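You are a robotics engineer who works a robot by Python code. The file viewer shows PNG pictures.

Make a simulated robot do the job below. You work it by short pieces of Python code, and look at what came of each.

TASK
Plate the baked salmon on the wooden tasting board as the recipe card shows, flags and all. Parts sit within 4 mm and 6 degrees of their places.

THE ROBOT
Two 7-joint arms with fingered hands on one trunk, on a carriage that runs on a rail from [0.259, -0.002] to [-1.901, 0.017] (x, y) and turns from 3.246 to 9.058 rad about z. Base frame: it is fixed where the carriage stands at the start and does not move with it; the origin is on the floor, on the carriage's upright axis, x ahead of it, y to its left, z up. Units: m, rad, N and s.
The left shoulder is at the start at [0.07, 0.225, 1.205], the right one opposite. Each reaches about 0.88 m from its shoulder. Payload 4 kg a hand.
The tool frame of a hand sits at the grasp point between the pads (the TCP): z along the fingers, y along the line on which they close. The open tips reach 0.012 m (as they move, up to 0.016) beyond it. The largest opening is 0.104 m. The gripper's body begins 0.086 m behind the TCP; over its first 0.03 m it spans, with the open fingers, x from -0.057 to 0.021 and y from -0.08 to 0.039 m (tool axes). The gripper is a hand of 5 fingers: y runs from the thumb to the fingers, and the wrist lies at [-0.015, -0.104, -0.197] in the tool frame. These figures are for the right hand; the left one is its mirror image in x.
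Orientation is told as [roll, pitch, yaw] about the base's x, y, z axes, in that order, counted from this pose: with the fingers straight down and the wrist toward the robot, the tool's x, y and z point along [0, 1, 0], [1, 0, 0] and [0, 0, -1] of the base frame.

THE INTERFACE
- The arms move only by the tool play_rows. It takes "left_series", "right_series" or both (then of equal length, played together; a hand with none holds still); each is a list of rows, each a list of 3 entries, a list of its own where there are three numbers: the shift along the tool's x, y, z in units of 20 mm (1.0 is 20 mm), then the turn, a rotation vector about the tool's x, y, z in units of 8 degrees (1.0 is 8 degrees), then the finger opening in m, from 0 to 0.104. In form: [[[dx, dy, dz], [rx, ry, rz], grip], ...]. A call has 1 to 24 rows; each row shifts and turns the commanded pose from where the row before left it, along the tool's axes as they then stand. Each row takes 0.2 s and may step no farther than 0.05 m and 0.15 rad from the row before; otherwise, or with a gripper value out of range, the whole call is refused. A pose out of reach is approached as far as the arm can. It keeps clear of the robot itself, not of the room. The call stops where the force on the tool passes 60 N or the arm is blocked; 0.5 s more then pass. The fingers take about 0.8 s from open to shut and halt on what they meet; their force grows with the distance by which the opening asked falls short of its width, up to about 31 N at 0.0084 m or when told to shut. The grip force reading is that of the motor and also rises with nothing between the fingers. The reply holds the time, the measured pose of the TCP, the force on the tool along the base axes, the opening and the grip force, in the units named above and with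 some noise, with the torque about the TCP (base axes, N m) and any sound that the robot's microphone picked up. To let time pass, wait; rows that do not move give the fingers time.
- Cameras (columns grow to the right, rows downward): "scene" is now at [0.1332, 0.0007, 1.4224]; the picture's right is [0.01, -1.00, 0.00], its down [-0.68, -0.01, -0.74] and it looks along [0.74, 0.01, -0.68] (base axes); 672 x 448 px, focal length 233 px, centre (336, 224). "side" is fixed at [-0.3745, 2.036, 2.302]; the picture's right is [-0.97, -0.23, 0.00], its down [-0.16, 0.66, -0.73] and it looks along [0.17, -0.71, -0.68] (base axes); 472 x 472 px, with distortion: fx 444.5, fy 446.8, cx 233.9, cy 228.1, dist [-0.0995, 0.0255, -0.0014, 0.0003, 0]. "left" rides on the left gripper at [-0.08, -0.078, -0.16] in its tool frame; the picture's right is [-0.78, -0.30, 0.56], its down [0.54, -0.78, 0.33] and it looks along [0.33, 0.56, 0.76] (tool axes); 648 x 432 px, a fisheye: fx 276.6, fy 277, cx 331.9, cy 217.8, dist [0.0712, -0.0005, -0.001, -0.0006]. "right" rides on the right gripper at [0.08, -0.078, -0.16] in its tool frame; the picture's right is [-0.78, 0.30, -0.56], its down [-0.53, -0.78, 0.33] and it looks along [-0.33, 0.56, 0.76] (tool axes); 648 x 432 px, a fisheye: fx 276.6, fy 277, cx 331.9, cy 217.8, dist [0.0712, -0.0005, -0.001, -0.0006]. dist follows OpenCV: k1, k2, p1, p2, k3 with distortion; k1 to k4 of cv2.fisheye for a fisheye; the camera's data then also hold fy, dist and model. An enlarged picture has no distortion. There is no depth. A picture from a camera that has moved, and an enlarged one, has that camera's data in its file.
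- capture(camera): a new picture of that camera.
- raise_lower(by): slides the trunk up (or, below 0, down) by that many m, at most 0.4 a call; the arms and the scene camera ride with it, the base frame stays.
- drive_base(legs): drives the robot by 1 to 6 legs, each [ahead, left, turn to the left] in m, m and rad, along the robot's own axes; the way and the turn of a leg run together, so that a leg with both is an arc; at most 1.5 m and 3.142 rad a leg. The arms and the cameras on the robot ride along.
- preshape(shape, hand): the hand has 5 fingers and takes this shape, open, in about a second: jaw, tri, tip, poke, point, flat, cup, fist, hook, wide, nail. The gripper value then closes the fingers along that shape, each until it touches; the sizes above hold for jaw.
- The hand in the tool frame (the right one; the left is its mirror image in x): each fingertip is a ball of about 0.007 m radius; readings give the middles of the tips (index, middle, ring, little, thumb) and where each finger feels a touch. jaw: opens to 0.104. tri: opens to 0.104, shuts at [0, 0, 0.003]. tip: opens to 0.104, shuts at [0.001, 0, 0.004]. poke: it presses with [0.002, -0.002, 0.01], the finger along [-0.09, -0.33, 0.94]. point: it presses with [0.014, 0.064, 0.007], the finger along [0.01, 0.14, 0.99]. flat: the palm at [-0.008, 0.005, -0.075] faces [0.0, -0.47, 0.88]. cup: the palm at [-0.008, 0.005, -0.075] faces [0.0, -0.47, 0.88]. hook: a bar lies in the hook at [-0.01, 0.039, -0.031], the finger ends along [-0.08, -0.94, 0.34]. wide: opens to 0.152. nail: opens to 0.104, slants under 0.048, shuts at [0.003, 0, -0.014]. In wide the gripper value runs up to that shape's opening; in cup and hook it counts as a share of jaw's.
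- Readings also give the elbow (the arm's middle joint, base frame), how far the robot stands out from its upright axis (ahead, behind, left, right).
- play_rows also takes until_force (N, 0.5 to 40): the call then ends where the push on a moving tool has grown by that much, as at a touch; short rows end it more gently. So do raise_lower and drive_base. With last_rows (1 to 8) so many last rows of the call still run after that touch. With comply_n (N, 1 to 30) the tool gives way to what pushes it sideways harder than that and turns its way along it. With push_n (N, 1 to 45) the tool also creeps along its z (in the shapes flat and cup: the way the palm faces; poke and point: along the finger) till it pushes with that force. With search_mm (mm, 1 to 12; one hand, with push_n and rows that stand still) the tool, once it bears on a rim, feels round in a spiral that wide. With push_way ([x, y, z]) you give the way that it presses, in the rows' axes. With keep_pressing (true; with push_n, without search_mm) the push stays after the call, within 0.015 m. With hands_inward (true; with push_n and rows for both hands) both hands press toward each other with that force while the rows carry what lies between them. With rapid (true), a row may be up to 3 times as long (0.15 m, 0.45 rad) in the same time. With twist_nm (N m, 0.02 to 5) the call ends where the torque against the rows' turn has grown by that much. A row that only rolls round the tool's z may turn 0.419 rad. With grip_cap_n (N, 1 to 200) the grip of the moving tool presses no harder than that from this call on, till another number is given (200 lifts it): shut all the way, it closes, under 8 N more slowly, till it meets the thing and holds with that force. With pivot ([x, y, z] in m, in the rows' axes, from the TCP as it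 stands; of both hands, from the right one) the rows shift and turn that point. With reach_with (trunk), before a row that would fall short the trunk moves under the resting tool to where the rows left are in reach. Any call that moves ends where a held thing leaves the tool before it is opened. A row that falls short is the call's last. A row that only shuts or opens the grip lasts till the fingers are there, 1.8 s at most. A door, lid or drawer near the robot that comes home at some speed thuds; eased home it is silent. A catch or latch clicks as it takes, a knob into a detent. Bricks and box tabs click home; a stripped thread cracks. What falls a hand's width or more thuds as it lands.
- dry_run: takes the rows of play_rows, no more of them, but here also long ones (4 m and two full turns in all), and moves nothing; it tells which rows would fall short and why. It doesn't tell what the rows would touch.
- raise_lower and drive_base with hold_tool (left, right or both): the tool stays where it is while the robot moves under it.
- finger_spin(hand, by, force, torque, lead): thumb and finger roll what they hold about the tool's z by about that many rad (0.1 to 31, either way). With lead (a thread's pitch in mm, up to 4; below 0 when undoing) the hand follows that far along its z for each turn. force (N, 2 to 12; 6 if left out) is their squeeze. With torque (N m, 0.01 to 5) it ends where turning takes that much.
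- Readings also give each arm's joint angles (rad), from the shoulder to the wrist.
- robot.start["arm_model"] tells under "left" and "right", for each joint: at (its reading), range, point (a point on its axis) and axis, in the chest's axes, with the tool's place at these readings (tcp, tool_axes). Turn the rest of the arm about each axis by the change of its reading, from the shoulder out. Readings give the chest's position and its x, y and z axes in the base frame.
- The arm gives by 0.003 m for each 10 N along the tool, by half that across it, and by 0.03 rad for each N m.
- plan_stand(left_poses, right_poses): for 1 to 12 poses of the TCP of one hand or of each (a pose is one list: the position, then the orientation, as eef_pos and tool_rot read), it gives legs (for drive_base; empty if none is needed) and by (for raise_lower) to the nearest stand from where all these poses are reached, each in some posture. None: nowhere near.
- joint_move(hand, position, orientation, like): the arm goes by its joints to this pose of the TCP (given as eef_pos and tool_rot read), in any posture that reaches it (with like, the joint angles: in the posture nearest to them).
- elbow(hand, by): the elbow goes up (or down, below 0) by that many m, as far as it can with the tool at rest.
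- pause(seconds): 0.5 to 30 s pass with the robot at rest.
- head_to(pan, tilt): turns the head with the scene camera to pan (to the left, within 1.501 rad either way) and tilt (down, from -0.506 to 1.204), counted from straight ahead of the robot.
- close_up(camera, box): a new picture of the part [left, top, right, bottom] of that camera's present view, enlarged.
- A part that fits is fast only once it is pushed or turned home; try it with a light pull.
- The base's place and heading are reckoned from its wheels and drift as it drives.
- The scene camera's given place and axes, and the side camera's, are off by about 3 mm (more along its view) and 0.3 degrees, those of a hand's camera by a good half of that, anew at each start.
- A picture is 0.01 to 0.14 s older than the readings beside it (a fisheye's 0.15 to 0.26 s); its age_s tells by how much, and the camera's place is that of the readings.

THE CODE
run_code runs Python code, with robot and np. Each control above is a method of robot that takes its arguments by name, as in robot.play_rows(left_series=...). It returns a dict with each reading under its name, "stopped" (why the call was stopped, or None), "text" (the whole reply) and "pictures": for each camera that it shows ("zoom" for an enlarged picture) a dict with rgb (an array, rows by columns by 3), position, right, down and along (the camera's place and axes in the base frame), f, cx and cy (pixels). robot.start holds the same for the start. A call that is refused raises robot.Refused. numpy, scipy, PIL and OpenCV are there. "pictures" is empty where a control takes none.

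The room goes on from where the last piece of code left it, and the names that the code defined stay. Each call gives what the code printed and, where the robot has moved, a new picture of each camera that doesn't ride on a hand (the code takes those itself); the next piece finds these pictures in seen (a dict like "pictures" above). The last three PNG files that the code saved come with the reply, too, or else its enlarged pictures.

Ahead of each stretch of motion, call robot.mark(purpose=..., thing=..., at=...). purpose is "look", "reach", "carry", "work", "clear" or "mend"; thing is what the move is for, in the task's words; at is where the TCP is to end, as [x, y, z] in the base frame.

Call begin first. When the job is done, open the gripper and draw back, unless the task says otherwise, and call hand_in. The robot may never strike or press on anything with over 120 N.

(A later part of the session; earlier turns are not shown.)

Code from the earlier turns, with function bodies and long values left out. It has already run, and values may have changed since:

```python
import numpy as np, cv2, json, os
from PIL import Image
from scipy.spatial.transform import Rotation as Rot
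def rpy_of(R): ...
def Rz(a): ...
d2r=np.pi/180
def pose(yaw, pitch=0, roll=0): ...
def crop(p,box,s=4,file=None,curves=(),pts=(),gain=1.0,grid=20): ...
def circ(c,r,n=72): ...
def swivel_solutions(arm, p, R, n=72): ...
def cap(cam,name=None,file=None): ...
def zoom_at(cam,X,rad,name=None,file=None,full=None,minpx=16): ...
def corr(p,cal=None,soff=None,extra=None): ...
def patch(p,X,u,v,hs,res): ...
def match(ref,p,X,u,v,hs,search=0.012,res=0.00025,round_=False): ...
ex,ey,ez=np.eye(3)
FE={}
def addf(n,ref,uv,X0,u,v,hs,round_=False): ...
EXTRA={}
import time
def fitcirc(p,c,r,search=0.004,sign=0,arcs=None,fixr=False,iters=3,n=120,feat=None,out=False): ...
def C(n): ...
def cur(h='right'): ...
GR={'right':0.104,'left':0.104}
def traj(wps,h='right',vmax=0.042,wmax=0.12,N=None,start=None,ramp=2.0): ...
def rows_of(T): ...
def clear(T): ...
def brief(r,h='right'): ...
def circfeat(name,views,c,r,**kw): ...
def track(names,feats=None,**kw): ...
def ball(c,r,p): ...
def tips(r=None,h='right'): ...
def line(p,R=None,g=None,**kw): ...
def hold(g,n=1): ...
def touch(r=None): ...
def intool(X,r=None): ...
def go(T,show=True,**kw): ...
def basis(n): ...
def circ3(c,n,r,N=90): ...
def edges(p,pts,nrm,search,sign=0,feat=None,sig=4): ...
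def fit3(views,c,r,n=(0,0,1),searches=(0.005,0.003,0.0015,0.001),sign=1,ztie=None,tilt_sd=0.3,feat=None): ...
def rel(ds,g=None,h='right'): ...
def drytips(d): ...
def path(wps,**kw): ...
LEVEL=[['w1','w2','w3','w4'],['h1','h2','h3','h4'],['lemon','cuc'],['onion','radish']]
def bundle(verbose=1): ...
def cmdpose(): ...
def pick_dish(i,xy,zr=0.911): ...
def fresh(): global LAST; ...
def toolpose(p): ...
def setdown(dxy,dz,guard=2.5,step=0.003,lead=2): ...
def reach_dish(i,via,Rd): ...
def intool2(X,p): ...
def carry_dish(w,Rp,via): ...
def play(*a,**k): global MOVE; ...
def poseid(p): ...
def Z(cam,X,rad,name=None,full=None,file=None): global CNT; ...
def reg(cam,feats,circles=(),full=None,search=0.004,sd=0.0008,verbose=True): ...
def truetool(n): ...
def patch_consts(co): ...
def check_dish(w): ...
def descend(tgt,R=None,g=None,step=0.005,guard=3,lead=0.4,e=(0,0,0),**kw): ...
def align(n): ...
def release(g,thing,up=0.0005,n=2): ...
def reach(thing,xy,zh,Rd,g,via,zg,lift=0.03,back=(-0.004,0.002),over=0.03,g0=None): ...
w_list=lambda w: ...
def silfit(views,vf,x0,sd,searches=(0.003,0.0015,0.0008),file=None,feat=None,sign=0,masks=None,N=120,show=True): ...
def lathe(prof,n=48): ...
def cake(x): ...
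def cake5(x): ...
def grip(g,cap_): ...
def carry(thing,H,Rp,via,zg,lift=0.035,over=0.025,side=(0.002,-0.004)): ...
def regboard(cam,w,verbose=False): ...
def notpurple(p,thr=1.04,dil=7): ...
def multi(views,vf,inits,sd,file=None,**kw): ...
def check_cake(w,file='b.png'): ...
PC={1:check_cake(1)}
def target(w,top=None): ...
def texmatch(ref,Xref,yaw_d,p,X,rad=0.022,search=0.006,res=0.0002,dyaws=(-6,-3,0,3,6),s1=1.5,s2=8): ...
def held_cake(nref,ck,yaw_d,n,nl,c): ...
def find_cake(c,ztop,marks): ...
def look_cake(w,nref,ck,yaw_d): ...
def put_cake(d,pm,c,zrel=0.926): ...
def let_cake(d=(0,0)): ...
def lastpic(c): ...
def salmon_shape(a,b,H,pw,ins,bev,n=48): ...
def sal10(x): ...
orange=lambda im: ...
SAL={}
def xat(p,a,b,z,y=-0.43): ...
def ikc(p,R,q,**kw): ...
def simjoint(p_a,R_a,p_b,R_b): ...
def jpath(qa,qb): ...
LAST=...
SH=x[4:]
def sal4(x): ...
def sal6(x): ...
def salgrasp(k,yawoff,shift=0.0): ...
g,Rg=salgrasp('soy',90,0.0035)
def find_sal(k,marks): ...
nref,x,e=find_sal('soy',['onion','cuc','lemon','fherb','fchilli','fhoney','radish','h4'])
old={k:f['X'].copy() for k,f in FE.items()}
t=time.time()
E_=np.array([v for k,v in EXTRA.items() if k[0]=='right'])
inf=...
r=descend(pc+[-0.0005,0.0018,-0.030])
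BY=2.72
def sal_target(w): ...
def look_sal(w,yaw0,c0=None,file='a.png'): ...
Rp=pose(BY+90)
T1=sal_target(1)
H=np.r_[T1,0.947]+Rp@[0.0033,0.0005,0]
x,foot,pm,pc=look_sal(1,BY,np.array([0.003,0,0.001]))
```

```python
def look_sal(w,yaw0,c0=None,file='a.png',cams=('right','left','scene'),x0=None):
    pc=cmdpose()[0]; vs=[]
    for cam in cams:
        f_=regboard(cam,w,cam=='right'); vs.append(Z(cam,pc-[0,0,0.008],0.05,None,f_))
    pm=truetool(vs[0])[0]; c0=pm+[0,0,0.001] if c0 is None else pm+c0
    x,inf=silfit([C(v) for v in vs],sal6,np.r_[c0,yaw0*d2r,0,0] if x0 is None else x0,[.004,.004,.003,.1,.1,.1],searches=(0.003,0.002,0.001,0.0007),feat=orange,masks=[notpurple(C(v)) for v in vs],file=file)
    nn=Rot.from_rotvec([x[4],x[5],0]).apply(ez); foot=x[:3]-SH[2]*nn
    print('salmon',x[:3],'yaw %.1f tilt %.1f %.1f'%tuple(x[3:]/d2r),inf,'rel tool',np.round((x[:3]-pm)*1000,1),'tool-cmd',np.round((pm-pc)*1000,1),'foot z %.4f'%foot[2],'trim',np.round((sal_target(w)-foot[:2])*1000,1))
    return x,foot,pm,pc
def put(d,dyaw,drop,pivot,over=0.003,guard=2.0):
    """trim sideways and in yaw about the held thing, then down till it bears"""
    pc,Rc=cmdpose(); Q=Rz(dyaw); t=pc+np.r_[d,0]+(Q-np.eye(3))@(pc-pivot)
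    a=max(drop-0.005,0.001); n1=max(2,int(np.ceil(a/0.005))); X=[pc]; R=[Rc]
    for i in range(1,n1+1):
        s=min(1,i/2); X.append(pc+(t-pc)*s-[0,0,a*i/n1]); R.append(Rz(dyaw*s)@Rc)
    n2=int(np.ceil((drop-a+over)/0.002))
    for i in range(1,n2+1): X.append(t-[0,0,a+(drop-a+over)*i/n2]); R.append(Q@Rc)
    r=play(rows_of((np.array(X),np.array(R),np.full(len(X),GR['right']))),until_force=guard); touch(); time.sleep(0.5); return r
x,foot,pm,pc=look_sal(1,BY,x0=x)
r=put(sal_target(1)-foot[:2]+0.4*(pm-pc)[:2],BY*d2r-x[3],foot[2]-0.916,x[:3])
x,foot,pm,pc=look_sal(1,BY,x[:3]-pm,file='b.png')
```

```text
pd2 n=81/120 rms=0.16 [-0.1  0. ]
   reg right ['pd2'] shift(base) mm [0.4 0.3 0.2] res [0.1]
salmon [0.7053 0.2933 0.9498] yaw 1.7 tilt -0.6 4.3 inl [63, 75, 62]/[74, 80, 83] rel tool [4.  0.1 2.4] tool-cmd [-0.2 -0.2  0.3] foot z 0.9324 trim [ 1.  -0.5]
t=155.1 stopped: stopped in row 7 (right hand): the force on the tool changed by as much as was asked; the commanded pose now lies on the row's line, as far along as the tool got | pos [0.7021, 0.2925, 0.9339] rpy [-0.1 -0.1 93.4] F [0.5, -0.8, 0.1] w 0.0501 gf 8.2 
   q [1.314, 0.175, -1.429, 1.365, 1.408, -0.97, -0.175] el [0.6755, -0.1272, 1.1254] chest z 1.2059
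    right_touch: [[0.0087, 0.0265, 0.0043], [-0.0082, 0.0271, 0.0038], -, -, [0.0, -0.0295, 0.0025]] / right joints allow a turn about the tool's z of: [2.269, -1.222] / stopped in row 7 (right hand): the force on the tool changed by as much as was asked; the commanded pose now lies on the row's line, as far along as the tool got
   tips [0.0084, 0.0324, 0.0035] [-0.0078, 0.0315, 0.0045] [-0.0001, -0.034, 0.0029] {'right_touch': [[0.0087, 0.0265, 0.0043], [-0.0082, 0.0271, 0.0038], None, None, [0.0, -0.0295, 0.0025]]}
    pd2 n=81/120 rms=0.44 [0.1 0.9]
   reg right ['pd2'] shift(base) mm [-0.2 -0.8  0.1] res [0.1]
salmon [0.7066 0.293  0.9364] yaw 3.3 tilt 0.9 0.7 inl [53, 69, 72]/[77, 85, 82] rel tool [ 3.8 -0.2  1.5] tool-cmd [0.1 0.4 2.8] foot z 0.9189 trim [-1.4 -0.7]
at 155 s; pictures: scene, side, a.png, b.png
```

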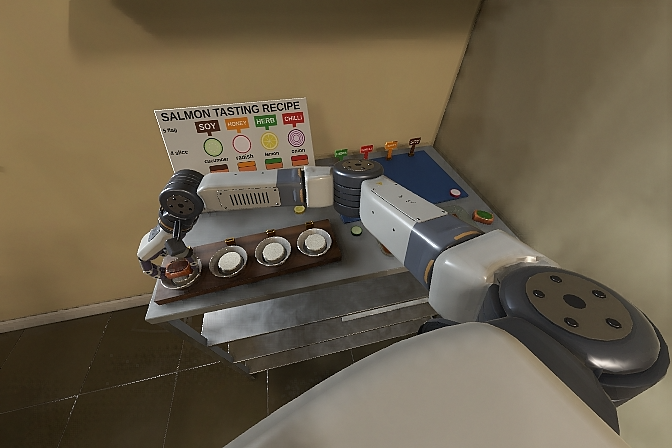

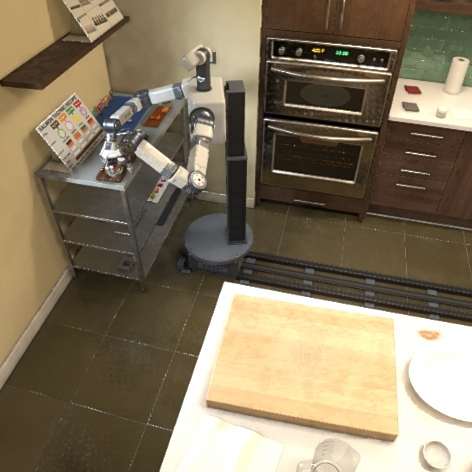

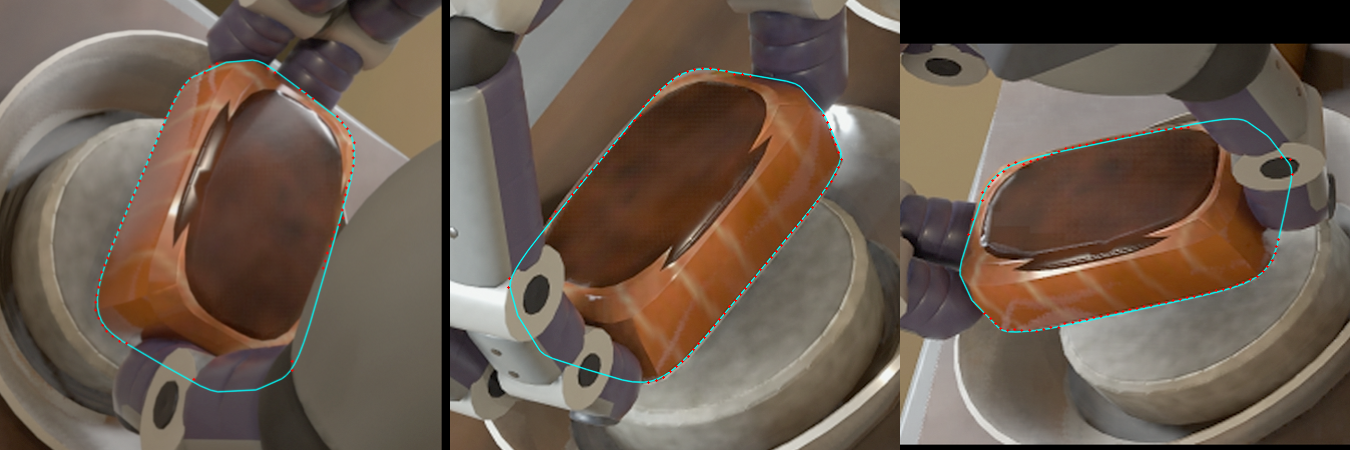

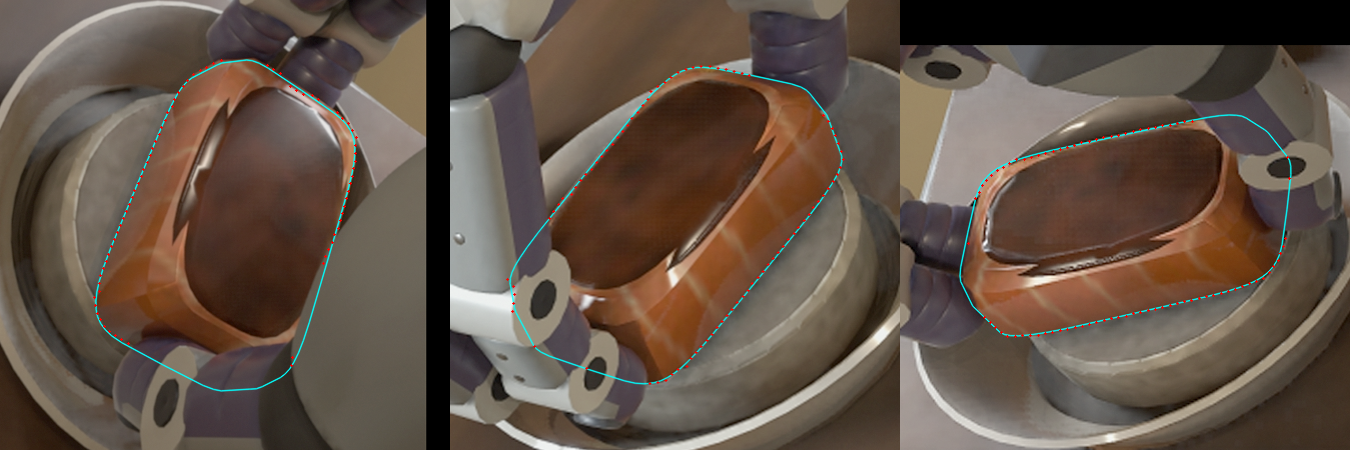

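```python
r=play(rel([[-0.001,-0.0005,-0.0005],[0,0,-0.001],[0,0,-0.001],[0,0,-0.001]]),until_force=2.5); touch(); time.sleep(0.5)
x,foot,pm,pc=look_sal(1,BY,x[:3]-pm,file='b.png')
```

```text
t=156.4 stopped: stopped in row 4 (right hand): the force on the tool changed by as much as was asked; the commanded pose now lies on the row's line, as far along as the tool got | pos [0.7019, 0.292, 0.9338] rpy [-0.1 -0.1 93.4] F [0.3, 0.3, 1.5] w 0.0503 gf 8.2 
   q [1.314, 0.176, -1.429, 1.367, 1.407, -0.972, -0.173] el [0.677, -0.1254, 1.1243] chest z 1.2058
    right_touch: [[0.0072, 0.0271, 0.0044], [-0.0079, 0.026, 0.0042], -, -, [0.0013, -0.0293, 0.0029]] / right joints allow a turn about the tool's z of: [2.269, -1.222] / stopped in row 4 (right hand): the force on the tool changed by as much as was asked; the commanded pose now lies on the row's line, as far along as the tool got
   tips [0.0081, 0.033, 0.004] [-0.0078, 0.0315, 0.0045] [0.0013, -0.0342, 0.0033] {'right_touch': [[0.0072, 0.0271, 0.0044], [-0.0079, 0.026, 0.0042], None, None, [0.0013, -0.0293, 0.0029]]}
    pd2 n=81/120 rms=0.44 [0.3 1. ]
   reg right ['pd2'] shift(base) mm [-0.3 -0.9  0. ] res [0.1]
salmon [0.7059 0.2924 0.9365] yaw 3.0 tilt 1.3 -0.3 inl [62, 56, 67]/[73, 84, 78] rel tool [ 3.4 -0.   1.7] tool-cmd [ 0.5 -0.1  2.5] foot z 0.9191 trim [-1.1 -0.3]
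at 156 s; pictures: scene, side, b.png
```

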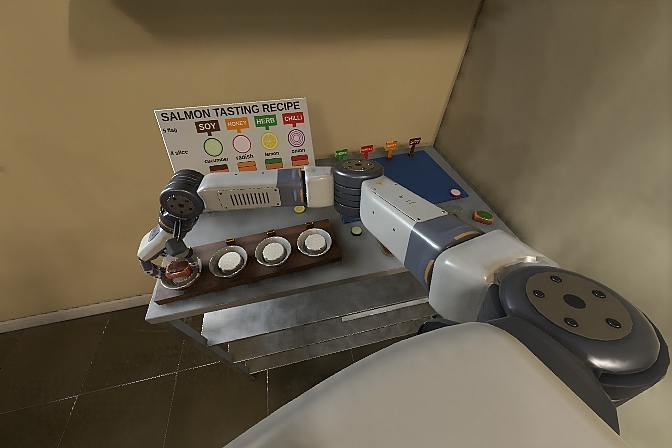

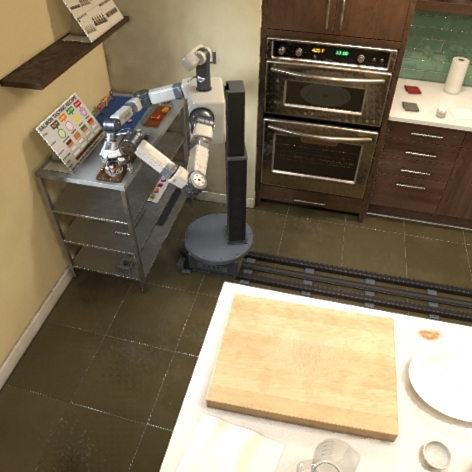

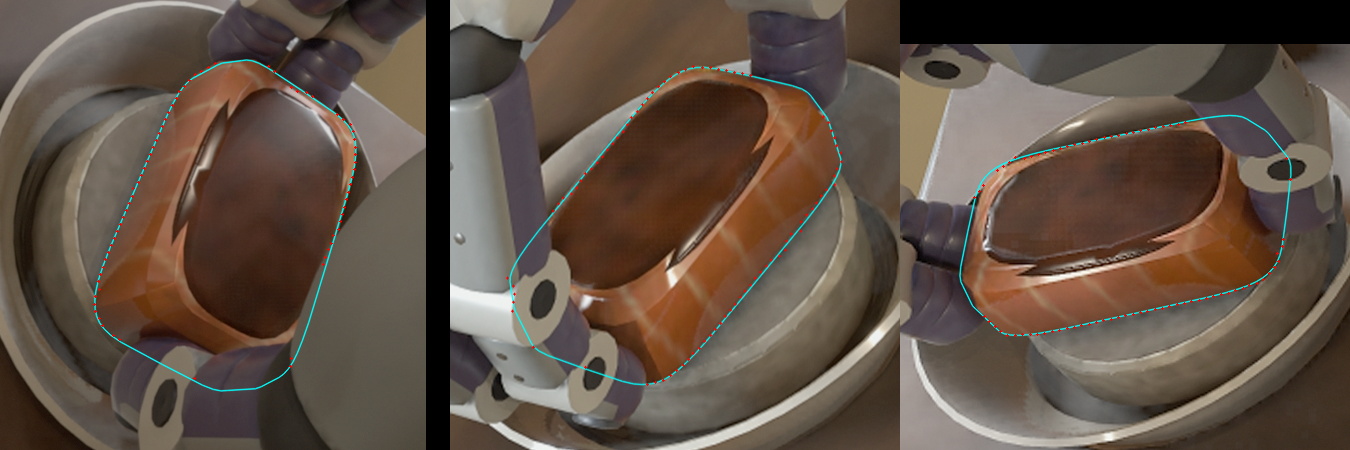

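```python
vs=[lastpic(c) for c in 'RLS']; print(vs)
xc,inf=silfit([C(v) for v in vs],cake5,PC[1],[.003,.003,.003,.05,.05],searches=(0.003,0.0015,0.0007)); print('cake',xc,inf,PC[1])
cv=[circ(PC[1][:3],0.0266),circ(FE['pd1']['X'],.046)]
a=Z('left',[.705,.293,.92],0.04); b=Z('scene',[.705,.293,.92],0.04)
Image.fromarray(np.hstack([crop(C(a),(0,0,648,648),1,grid=0,gain=1.4,curves=cv),np.pad(crop(C(b),(0,0,672,448),1,grid=0,gain=1.4,curves=cv),((100,100),(0,0),(0,0)))])).save('a.png')
print(LAST['right_force'],LAST['right_moment'])
```

```text
['R141_394', 'L141_401', 'S141_408']
cake [ 0.7047  0.2917  0.9163 -0.0103 -0.0015] inl [53, 58, 72]/[83, 76, 86] [ 0.7048  0.2918  0.916  -0.014  -0.0024]
[0.3, 0.3, 1.5] [0.0, 0.02, 0.0]
at 156 s; pictures: a.png
```

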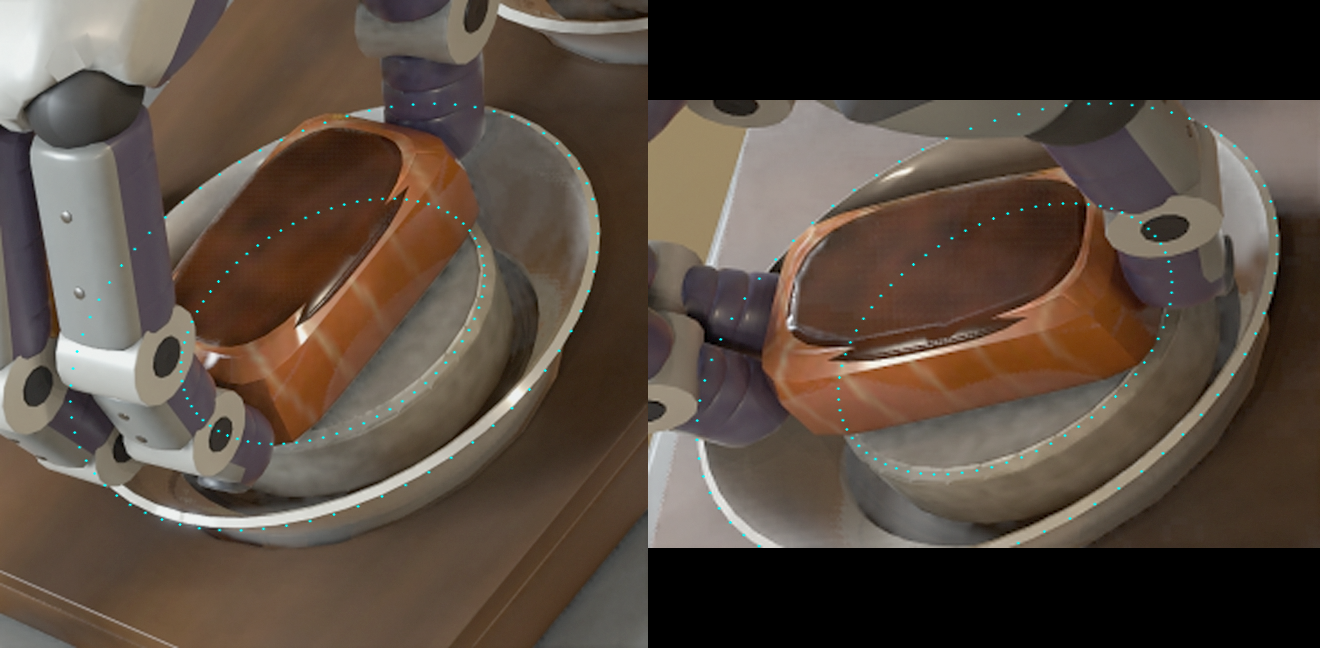

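```python
release(0.066,'soy salmon',up=0.002)
g,Rg=salgrasp('honey',90,-0.0015); print(g)
reach('honey salmon',g[:2],g[2]+0.03,Rg,0.067,[[0.705,0.18,0.985],[0.685,-0.32,0.985]],float(g[2]),back=(0.001,0.01),lift=0.03)
def check_sal(w,file='b.png'):
    vs=[Z(cam,[*PC[w][:2],0.925],0.05,None,regboard(cam,w)) for cam in ('scene','left')]
    x,inf=multi([C(v) for v in vs],sal6,[np.r_[sal_target(w),z,BY*d2r,0,0] for z in (0.9335,0.9365)],[.004,.004,.003,.1,.1,.1],file,searches=(0.003,0.0015,0.0007),feat=orange)
    xc,inf2=silfit([C(v) for v in vs],cake5,PC[w],[.002,.002,.001,.01,.01],searches=(0.002,0.001,0.0007))
    print('salmon %d'%w,x[:3],'yaw off %.1f tilt %.1f %.1f'%(x[3]/d2r-BY,x[4]/d2r,x[5]/d2r),inf,'off well',np.round((x[:2]-FE['w%d'%w]['X'][:2])*1000,1),'off cake',np.round((x[:2]-xc[:2])*1000,1),'cake moved',np.round((xc[:3]-PC[w][:3])*1000,1),inf2); return x
PS={1:check_sal(1)}
nref,x,e=find_sal('honey',['onion','cuc','lemon','fherb','fchilli','fhoney','radish','h4'])
```

```text
t=158.6 stopped: None | pos [0.7021, 0.292, 0.9338] rpy [-0.1 -0.1 93.4] F [0.3, 0.2, 0.5] w 0.0682 gf 0.1 
   q [1.314, 0.176, -1.428, 1.368, 1.407, -0.974, -0.173] el [0.677, -0.1254, 1.1243] chest z 1.2059
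    right joints allow a turn about the tool's z of: [2.269, -1.222]
   tips [0.0075, 0.0398, 0.0037] [-0.0091, 0.0404, 0.0047] [0.0001, -0.0404, 0.003] {}
[ 0.678  -0.4294  0.9005]
rows 21 {'card': 0.215, 'wall': 0.056, 'back': 0.386} every row is in reach
t=163.1 stopped: None | pos [0.6781, -0.4268, 0.9303] rpy [ 0.2  0.1 85.1] F [-0.2, 0.2, 0.2] w 0.0682 gf 0.1 
   q [1.147, 1.881, -1.527, 1.637, 2.374, -1.197, -1.686] el [0.384, -0.53, 1.242] chest z 1.2064
    right joints allow a turn about the tool's z of: [1.222, -1.92]
      [0.706  0.292  0.936  0.0432 0.0037 0.0295] inl [112, 109]/[120, 120]
      [0.706  0.292  0.936  0.0419 0.0026 0.031 ] inl [110, 108]/[120, 120]
salmon 1 [0.7059 0.292  0.9361] yaw off -0.3 tilt 0.2 1.6 inl [117, 117]/[120, 120] off well [ 0.9 -1.4] off cake [1.3 0.4] cake moved [-0.2 -0.3  0.5] inl [59, 63]/[77, 78]
   reg right ['lemon', 'fherb'] shift(base) mm [ 0.5 -1.3  0.1] res [0.1 0.2]
honey [ 0.6765 -0.4276  0.9016] -4.8 inl [112]/[118] vs before [-0.019   2.1561  0.1271] tool-cmd [0.3674 0.987  1.149 ] [ 0.2 -0.1  0.1]
at 163 s; pictures: scene, side, b.png, a.png
```

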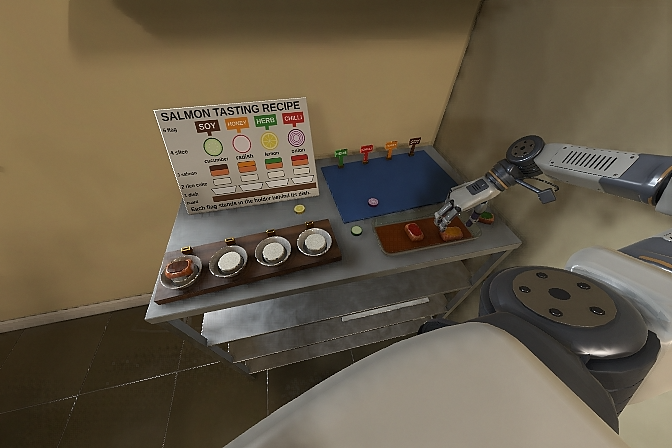

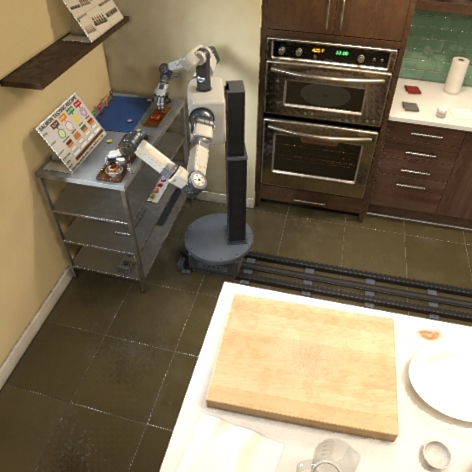

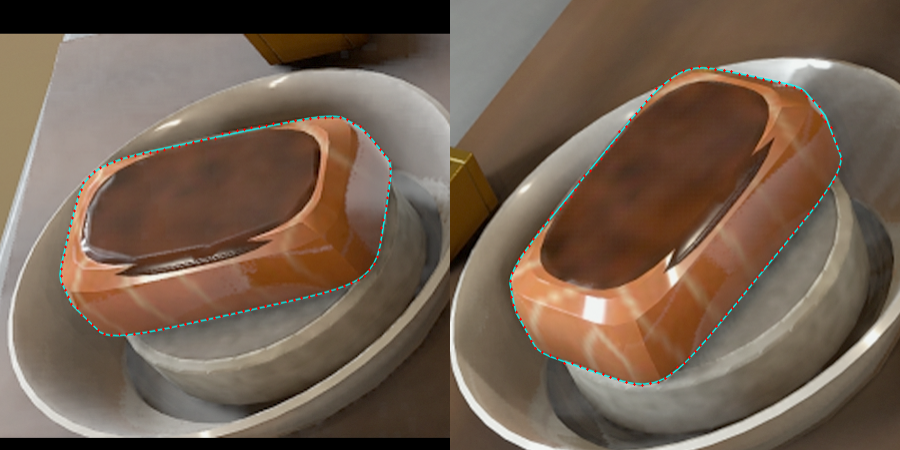

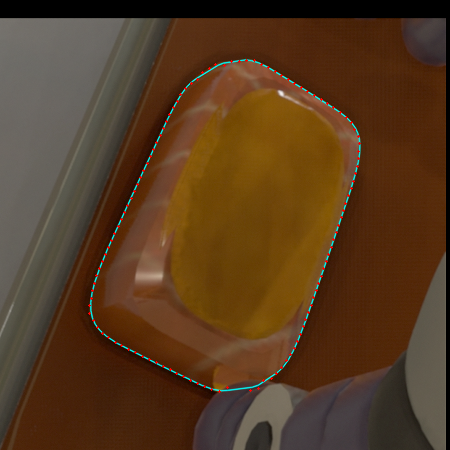

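```python
def pick_sal(k,x,e,yawoff,shift,R=None,wgt=0.7,dz=-0.001,gclose=0.04):
    pc,Rc=cmdpose(); R=pose(x[3]/d2r+yawoff) if R is None else R; off=R@[shift,0.0005,0]+[0,0,dz]
    t=wgt*(x[:3]+off-e)+(1-wgt)*(SAL[k][:3]+off); print('target',t,t-pc)
    r=descend(t,R); assert not r['stopped']; grip(gclose,8)
ZFOOT=0.9187
pick_sal('honey',x,e,90,-0.0015)
Rp=pose(BY+90); H=np.r_[sal_target(2),0.949]+Rp@[-0.0015,0.0005,0]
carry('honey salmon',H,Rp,[[0.685,-0.25,0.985],[0.705,0.07,0.985]],0.934,lift=0.045,over=0.02,side=(0.001,-0.012))
x,foot,pm,pc=look_sal(2,BY,np.array([-0.0015,0,0.0015]))
```

```text
target [ 0.6778 -0.4286  0.8998] [-0.0006  0.0009 -0.0303]
t=164.9 stopped: None | pos [0.6779, -0.4276, 0.9017] rpy [ 0.2  0.1 85.1] F [0.1, -0.6, 0.8] w 0.0682 gf 0.0 
   q [1.133, 1.848, -1.599, 1.611, 2.396, -1.133, -1.749] el [0.3914, -0.5323, 1.2358] chest z 1.2063
    right joints allow a turn about the tool's z of: [1.92, -1.92]
   read-target mm [0.1 1.  1.9]
t=166.1 stopped: None | pos [0.678, -0.4276, 0.9017] rpy [ 0.2  0.1 85.2] F [-0.9, -0.5, -0.3] w 0.0506 gf 8.1 
   q [1.133, 1.848, -1.599, 1.613, 2.396, -1.133, -1.749] el [0.3914, -0.5323, 1.2358] chest z 1.2063
    right_mean force: [-0.16, 0.02, -0.26] / right_touch: [[0.0089, 0.0267, 0.0033], [-0.0094, 0.0269, 0.0034], -, -, [0.0004, -0.0285, 0.0033]] / right joints allow a turn about the tool's z of: [1.92, -1.92]
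   tips [0.0085, 0.0313, 0.0046] [-0.0083, 0.0316, 0.004] [0.0, -0.0355, 0.0028] {'right_touch': [[0.0089, 0.0267, 0.0033], [-0.0094, 0.0269, 0.0034], None, None, [0.0004, -0.0285, 0.0033]]}
rows 19 {'card': 0.212, 'wall': 0.057, 'back': 0.378} every row is in reach
t=170.4 stopped: None | pos [0.7102, 0.1835, 0.9492] rpy [ 0.1  0.2 92.6] F [0.1, 0.7, -0.1] w 0.0501 gf 7.9 
   q [1.293, 0.494, -1.379, 1.688, 1.429, -1.019, -0.157] el [0.6811, -0.2373, 1.1258] chest z 1.2059
    right_touch: [[0.0091, 0.0274, 0.0048], [-0.0083, 0.0255, 0.0037], -, -, [0.0013, -0.0289, 0.0031]] / right joints allow a turn about the tool's z of: [3.142, -2.618]
   tips [0.0096, 0.0325, 0.005] [-0.009, 0.0315, 0.0041] [0.002, -0.0357, 0.0034] {'right_touch': [[0.0091, 0.0274, 0.0048], [-0.0083, 0.0255, 0.0037], None, None, [0.0013, -0.0289, 0.0031]]}
    pd1 n=60/120 rms=0.30 [-0.8  2.1]
    pd3 n=85/120 rms=0.39 [-0.   1.2]
   reg right ['pd3'] shift(base) mm [-0.1 -1.   0.1] res [0.1]
salmon [0.7093 0.1822 0.9515] yaw 2.0 tilt 1.4 3.7 inl [83, 74, 79]/[102, 87, 103] rel tool [-0.8 -0.6  0.4] tool-cmd [-1.6 -0.   1.8] foot z 0.9341 trim [ 2.3 -0.1]
at 170 s; pictures: scene, side, a.png
```

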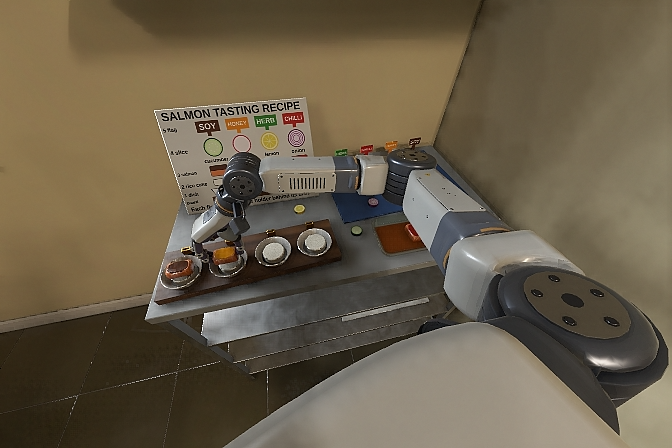

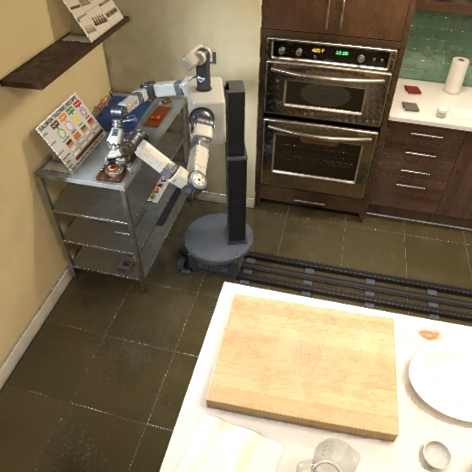

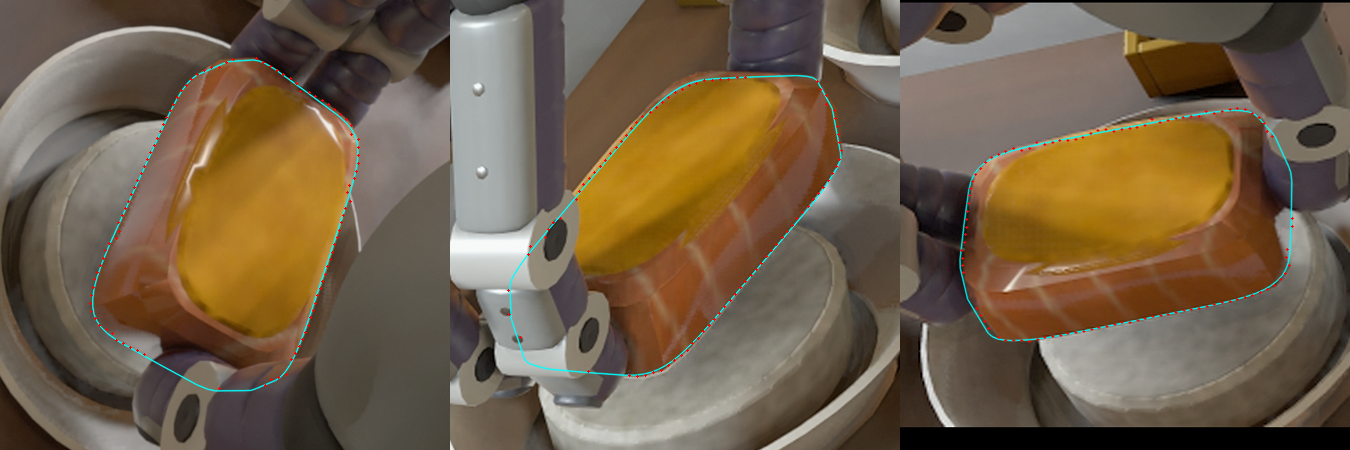

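```python
mid=(x[:2]+foot[:2])/2
r=put(sal_target(2)-mid+0.35*(pm-pc)[:2],BY*d2r-x[3],foot[2]-ZFOOT,x[:3],over=0.004)
x,foot,pm,pc=look_sal(2,BY,x[:3]-pm,file='b.png')
```

```text
t=172.6 stopped: stopped in row 8 (right hand): the force on the tool changed by as much as was asked; the commanded pose now lies on the row's line, as far along as the tool got | pos [0.7128, 0.1815, 0.9334] rpy [-0.1  0.1 93.3] F [0.0, 0.3, 1.2] w 0.05 gf 7.9 
   q [1.265, 0.489, -1.386, 1.667, 1.422, -1.0, -0.194] el [0.6807, -0.237, 1.1176] chest z 1.2058
    right_touch: [[0.0083, 0.0271, 0.0039], [-0.0091, 0.0263, 0.0039], -, -, [-0.0007, -0.0292, 0.0026]] / right joints allow a turn about the tool's z of: [3.142, -2.618] / stopped in row 8 (right hand): the force on the tool changed by as much as was asked; the commanded pose now lies on the row's line, as far along as the tool got
   tips [0.009, 0.0321, 0.0042] [-0.009, 0.0315, 0.0041] [-0.0009, -0.0353, 0.0029] {'right_touch': [[0.0083, 0.0271, 0.0039], [-0.0091, 0.0263, 0.0039], None, None, [-0.0007, -0.0292, 0.0026]]}
    pd1 n=61/120 rms=0.16 [-1.2 -1.6]
    pd3 n=81/120 rms=0.04 [-1.1 -0.6]
   reg right ['pd1', 'pd3'] shift(base) mm [0.8 0.6 0.7] res [0.1 0. ]
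salmon [0.712  0.1819 0.9359] yaw 3.1 tilt 0.6 1.8 inl [93, 69, 95]/[95, 85, 108] rel tool [-1.2 -1.2  2.4] tool-cmd [0.3 0.5 0.3] foot z 0.9185 trim [-0.9  0.4]
at 173 s; pictures: scene, side, b.png
```

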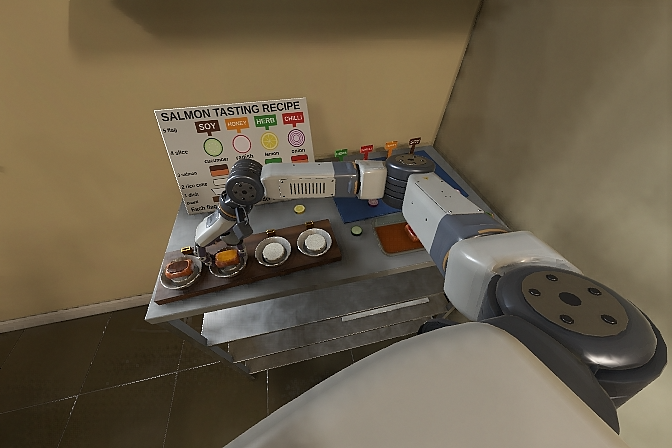

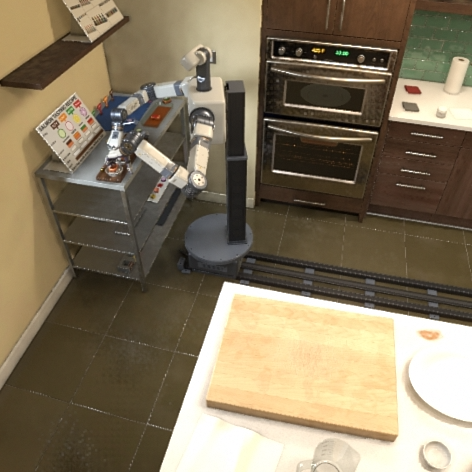

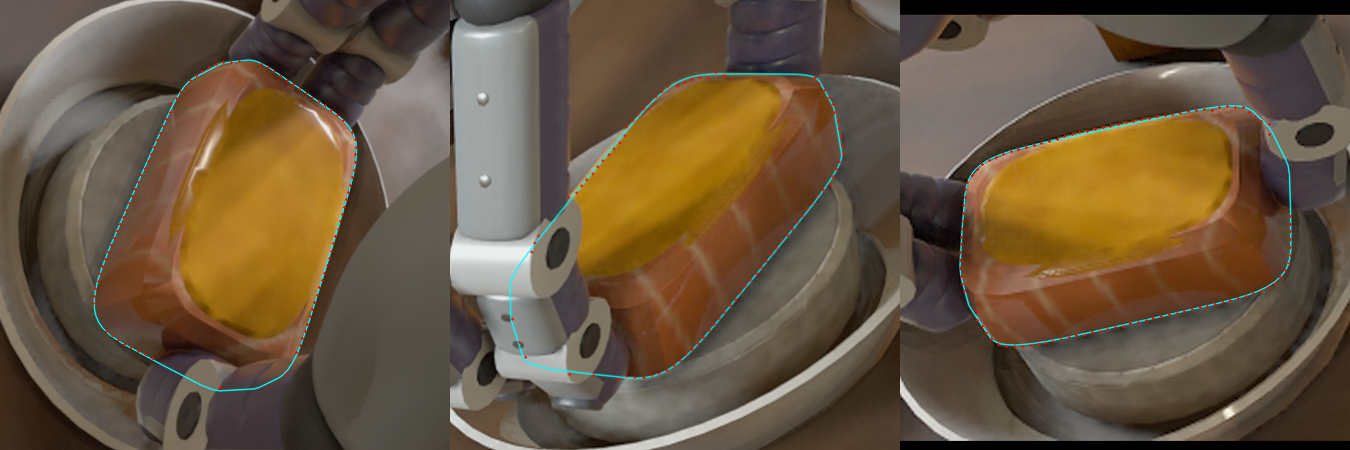

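```python
release(0.066,'honey salmon',up=0.002)
def simrows(T,center=0.05):
    q=np.array(LAST['right_joint angles']); out=[]
    for x_,R_ in zip(T[0],T[1]):
        q,e_,el=ikc(x_,R_,q,center=center,it=40); out.append(np.r_[q,e_,el])
    return np.array(out)
Rg=pose(SAL['herb'][3]/d2r,0,-8); g=SAL['herb'][:3]+Rg@[0,0.0005,0]+[0,0,-0.001]; p0,Rc=cmdpose()
T=path([(p0+[0,0,0.03],Rc,0.066),([0.72,0.07,0.985],None,None),([0.72,-0.45,0.985],None,None),(g+[0,0.008,0.06],Rg,0.052),(g+[0,0,0.03],Rg,0.052)],vmax=0.047,wmax=0.14)
print(len(T[0])-1,clear(T)); print(np.round(simrows(T)[::2],2)); print(robot.dry_run(right_series=rows_of(T)[:24])['text'])
```

```text
t=174.2 stopped: None | pos [0.7143, 0.1825, 0.9352] rpy [-0.1  0.1 93.3] F [-0.6, 0.0, -0.8] w 0.0663 gf 0.0 
   q [1.267, 0.492, -1.382, 1.669, 1.426, -1.004, -0.195] el [0.6771, -0.2352, 1.1181] chest z 1.2059
    right joints allow a turn about the tool's z of: [3.142, -2.618]
   tips [0.0081, 0.0398, 0.0034] [-0.0089, 0.0399, 0.0041] [0.0004, -0.0406, 0.0032] {}
21 {'card': 0.2, 'wall': 0.011, 'back': 0.37}
[[ 1.22  0.48 -1.32  1.67  1.4  -1.04 -0.21  0.    0.68 -0.24  1.1 ]
 [ 1.24  0.48 -1.24  1.71  1.37 -1.13 -0.13  0.    0.68 -0.24  1.11]
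 [ 1.22  0.72 -1.2   1.95  1.28 -1.16  0.13  0.    0.66 -0.31  1.12]
 [ 1.17  0.98 -1.16  2.15  1.19 -1.18  0.36  0.    0.62 -0.39  1.13]
 [ 1.09  1.24 -1.1   2.29  1.13 -1.17  0.54  0.    0.56 -0.46  1.15]
 [ 0.97  1.52 -1.02  2.37  1.1  -1.1   0.68  0.    0.5  -0.5   1.19]
 [ 0.84  1.78 -0.99  2.37  1.07 -0.97  0.82  0.    0.43 -0.52  1.25]
 [ 0.79  1.97 -1.05  2.31  1.05 -0.87  0.96  0.    0.38 -0.52  1.29]
 [ 0.79  2.07 -1.14  2.19  1.04 -0.84  1.07  0.    0.36 -0.52  1.31]
 [ 0.78  2.09 -1.22  2.02  1.04 -0.81  1.15  0.    0.35 -0.52  1.32]
 [ 0.73  2.02 -1.31  1.88  0.95 -0.78  1.31  0.    0.37 -0.52  1.31]]
every row is in reach
right fingertips at the last pose, as now bent (base frame): [[0.755, -0.587, 0.92], [0.744, -0.6, 0.922], [0.702, -0.577, 0.984], [0.695, -0.586, 0.992], [0.686, -0.544, 0.922]]
at 174 s; pictures: scene, side
```

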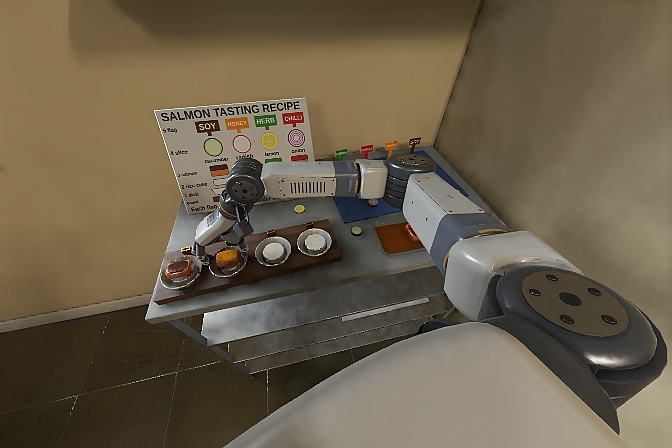

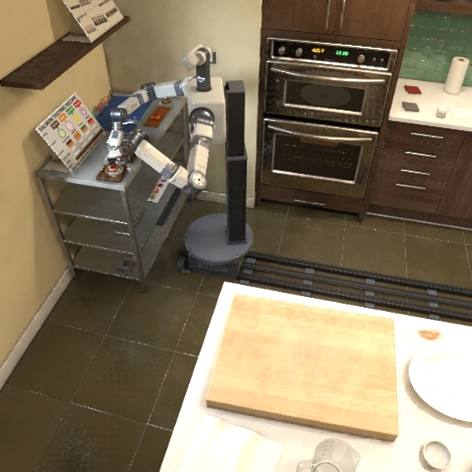

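```python
robot.mark(purpose='reach',thing='herb salmon',at=[float(v) for v in g])
r=play(rows_of(T)); time.sleep(0.8)
PS[2]=check_sal(2)
nref,x,e=find_sal('herb',['onion','cuc','fherb','fchilli','fhoney','fsoy','radish']); cap('right',file='c.png')
```

```text
t=178.9 stopped: None | pos [0.7173, -0.5679, 0.9259] rpy [ -7.8   0.1 -37.4] F [0.3, 0.2, 0.9] w 0.0531 gf 0.0 
   q [1.222, 1.983, -1.63, 1.866, 0.883, -0.925, 1.171] el [0.3465, -0.5323, 1.2459] chest z 1.2078
    right joints allow a turn about the tool's z of: [2.269, -0.524]
      [0.7125 0.1807 0.9359 0.0591 0.0142 0.0195] inl [109, 108]/[117, 120]
      [0.7125 0.1807 0.9359 0.0529 0.0082 0.0201] inl [103, 108]/[118, 119]
salmon 2 [0.7125 0.1807 0.936 ] yaw off 0.6 tilt 0.7 1.0 inl [112, 116]/[117, 119] off well [ 2.2 -2.6] off cake [ 1.8 -1. ] cake moved [-0.2 -0.1  0.1] inl [66, 63]/[88, 88]
   reg right ['radish'] shift(base) mm [-1.8  0.5 -1.2] res [0.1]
herb [ 0.7167 -0.5663  0.8974] -37.2 inl [106]/[114] vs before [-1.0429  1.7871  1.2426] tool-cmd [-1.0589 -0.0702 -0.4304] [ 0.2 -0.   0. ]
at 179 s; pictures: scene, side, b.png, a.png, c.png
```

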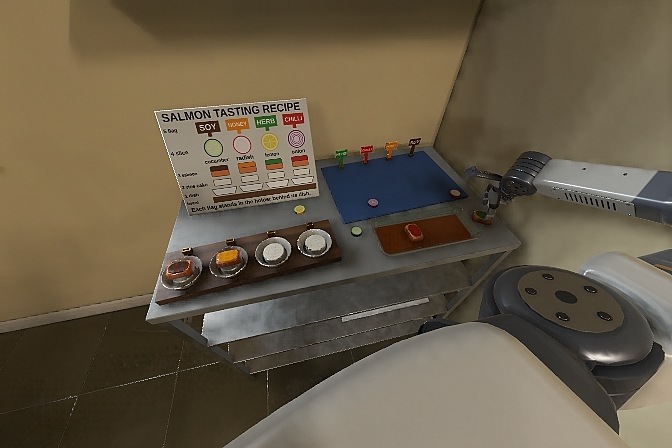

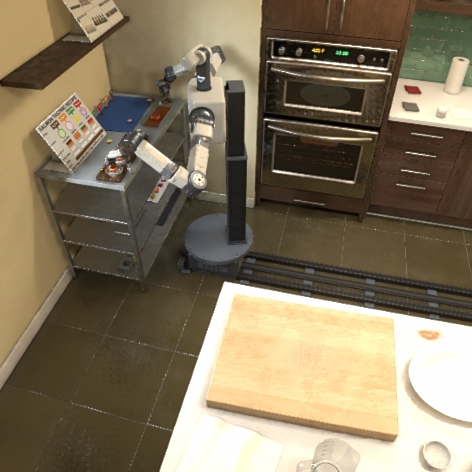

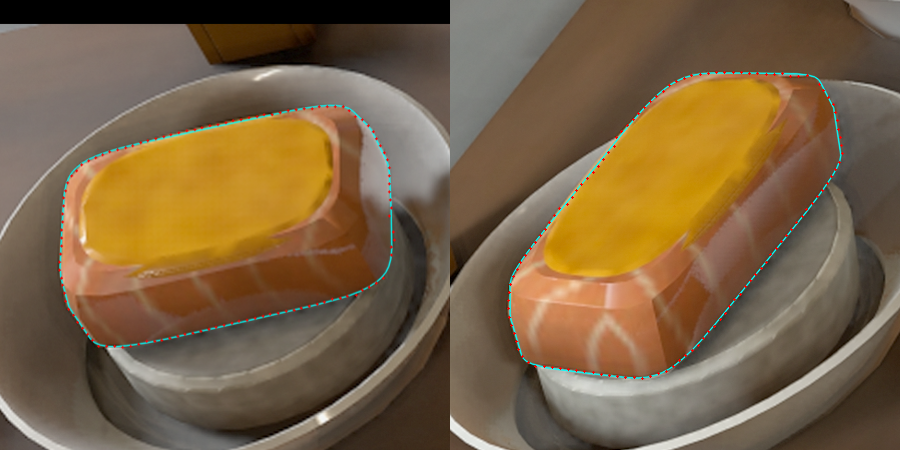

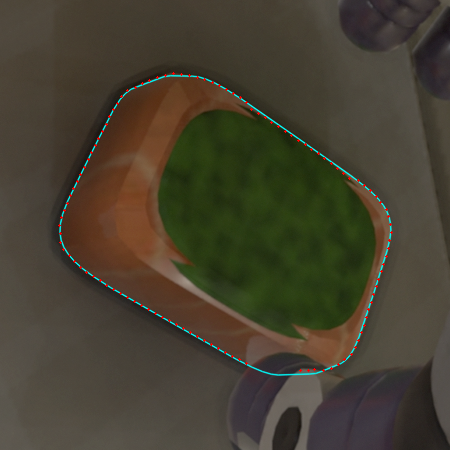

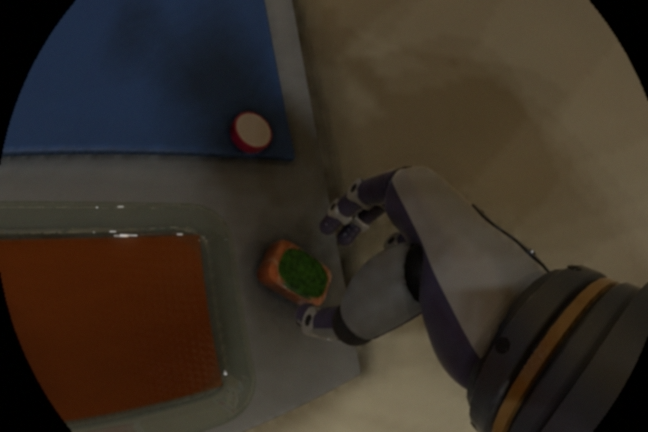

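```python
pick_sal('herb',x,e,0,0.0,R=pose(-37.3,0,-8),wgt=0.5,gclose=0.02)
Rp=pose(BY,0,-8); H=np.r_[sal_target(3),0.949]+Rp@[0,0.0008,0]
carry('herb salmon',H,Rp,[[0.72,-0.42,0.985],[0.72,-0.04,0.99]],0.934,lift=0.05,over=0.022,side=(0.001,-0.012))
x,foot,pm,pc=look_sal(3,BY,np.array([0,0,0.0015]))
```

```text
target [ 0.7182 -0.5675  0.896 ] [-0.0001  0.0003 -0.0292]
t=180.7 stopped: None | pos [0.719, -0.5676, 0.8958] rpy [ -7.8   0.1 -37.4] F [-0.4, -0.3, -0.8] w 0.0531 gf 0.1 
   q [1.206, 1.943, -1.7, 1.836, 0.817, -0.869, 1.253] el [0.3644, -0.5332, 1.2432] chest z 1.2078
    right joints allow a turn about the tool's z of: [2.269, -0.524]
   read-target mm [ 0.8 -0.1 -0.2]
t=182.1 stopped: None | pos [0.7187, -0.5676, 0.8959] rpy [ -7.9   0.  -37.5] F [-0.2, -0.2, -0.4] w 0.0307 gf 7.8 
   q [1.206, 1.943, -1.7, 1.836, 0.819, -0.869, 1.253] el [0.3644, -0.5332, 1.2432] chest z 1.2078
    right_mean force: [-0.13, -0.1, 0.18] / right_touch: [[0.0089, 0.0171, 0.0042], [-0.0095, 0.0173, 0.0044], -, -, [0.0005, -0.0183, 0.0033]] / right joints allow a turn about the tool's z of: [2.269, -0.524]
   tips [0.0073, 0.0226, 0.0036] [-0.0092, 0.0216, 0.0046] [-0.0002, -0.0253, 0.0029] {'right_touch': [[0.0089, 0.0171, 0.0042], [-0.0095, 0.0173, 0.0044], None, None, [0.0005, -0.0183, 0.0033]]}
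rows 20 {'card': 0.196, 'wall': 0.012, 'back': 0.388} every row is in reach
Traceback (most recent call last):
  File "code84", line 4, in <module>
    carry('herb salmon',H,Rp,[[0.72,-0.42,0.985],[0.72,-0.04,0.99]],0.934,lift=0.05,over=0.022,side=(0.001,-0.012))
    ~~~~~^^^^^^^^^^^^^^^^^^^^^^^^^^^^^^^^^^^^^^^^^^^^^^^^^^^^^^^^^^^^^^^^^^^^^^^^^^^^^^^^^^^^^^^^^^^^^^^^^^^^^^^^^^
  File "code51", line 12, in carry
    r=go(T); touch(); time.sleep(0.8); return r
  File "code27", line 8, in go
    assert len(rows)<=24 and min(cl.values())>0.012 and d.startswith('every row'),'not played'
           ^^^^^^^^^^^^^^^^^^^^^^^^^^^^^^^^^^^^^^^^^^^^^^^^^^^^^^^^^^^^^^^^^^^^^^
AssertionError: not played
at 182 s; pictures: scene, side
```

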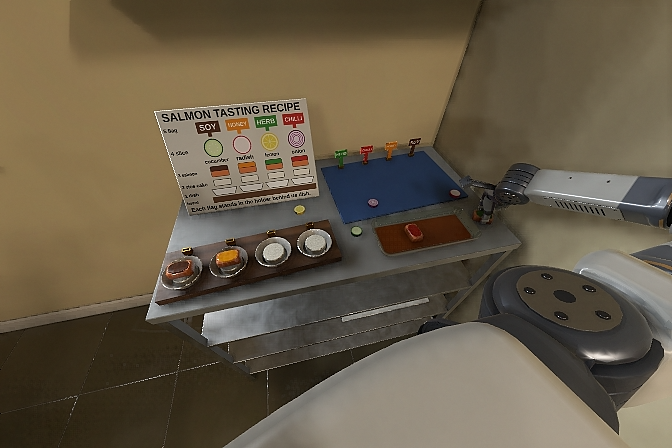

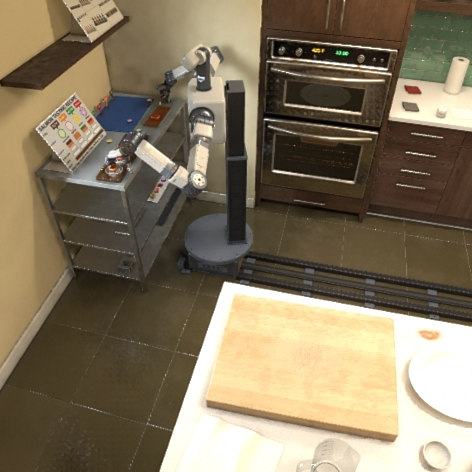

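```python
def go(T,**kw):
    rows=rows_of(T); cl=clear(T); d=robot.dry_run(right_series=rows[:24])['text'].split('\n')[0]
    print('rows',len(rows),cl,d)
    assert len(rows)<=24 and cl['wall']>0.004 and min(cl['card'],cl['back'])>0.012 and d.startswith('every row'),'not played'
    return play(rows,**kw)
carry('herb salmon',H,Rp,[[0.72,-0.42,0.985],[0.72,-0.04,0.99]],0.934,lift=0.05,over=0.022,side=(0.001,-0.012))
x,foot,pm,pc=look_sal(3,BY,np.array([0,0,0.0015]))
```

```text
rows 20 {'card': 0.196, 'wall': 0.012, 'back': 0.388} every row is in reach
t=186.5 stopped: None | pos [0.7185, 0.0728, 0.9505] rpy [-8.   0.1  2.6] F [0.3, -0.7, -0.4] w 0.0311 gf 8.4 
   q [1.487, 0.482, -1.665, 2.033, 0.846, -1.768, 1.756] el [0.694, -0.2302, 1.1758] chest z 1.2047
    right_touch: [[0.0089, 0.0168, 0.0044], [-0.0087, 0.0172, 0.0033], -, -, [0.0004, -0.0194, 0.0024]] / right joints allow a turn about the tool's z of: [1.396, -4.363]
   tips [0.0094, 0.0225, 0.0038] [-0.0092, 0.0216, 0.0046] [-0.0002, -0.0253, 0.0029] {'right_touch': [[0.0089, 0.0168, 0.0044], [-0.0087, 0.0172, 0.0033], None, None, [0.0004, -0.0194, 0.0024]]}
    pd2 n=118/120 rms=0.22 [ 1.7 -1.7]
    pd4 n=60/120 rms=0.18 [ 1.6 -1.5]
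   reg right ['h2', 'pd2'] shift(base) mm [-1.3  1.6 -0.4] res [0.1 0.2]
salmon [0.7147 0.076  0.9568] yaw -0.0 tilt -0.5 1.3 inl [35, 55, 41]/[64, 68, 80] rel tool [-3.2  2.7  6.7] tool-cmd [1.8 0.5 0.6] foot z 0.9394 trim [ 1.5 -2.9]
at 187 s; pictures: scene, side, a.png
```

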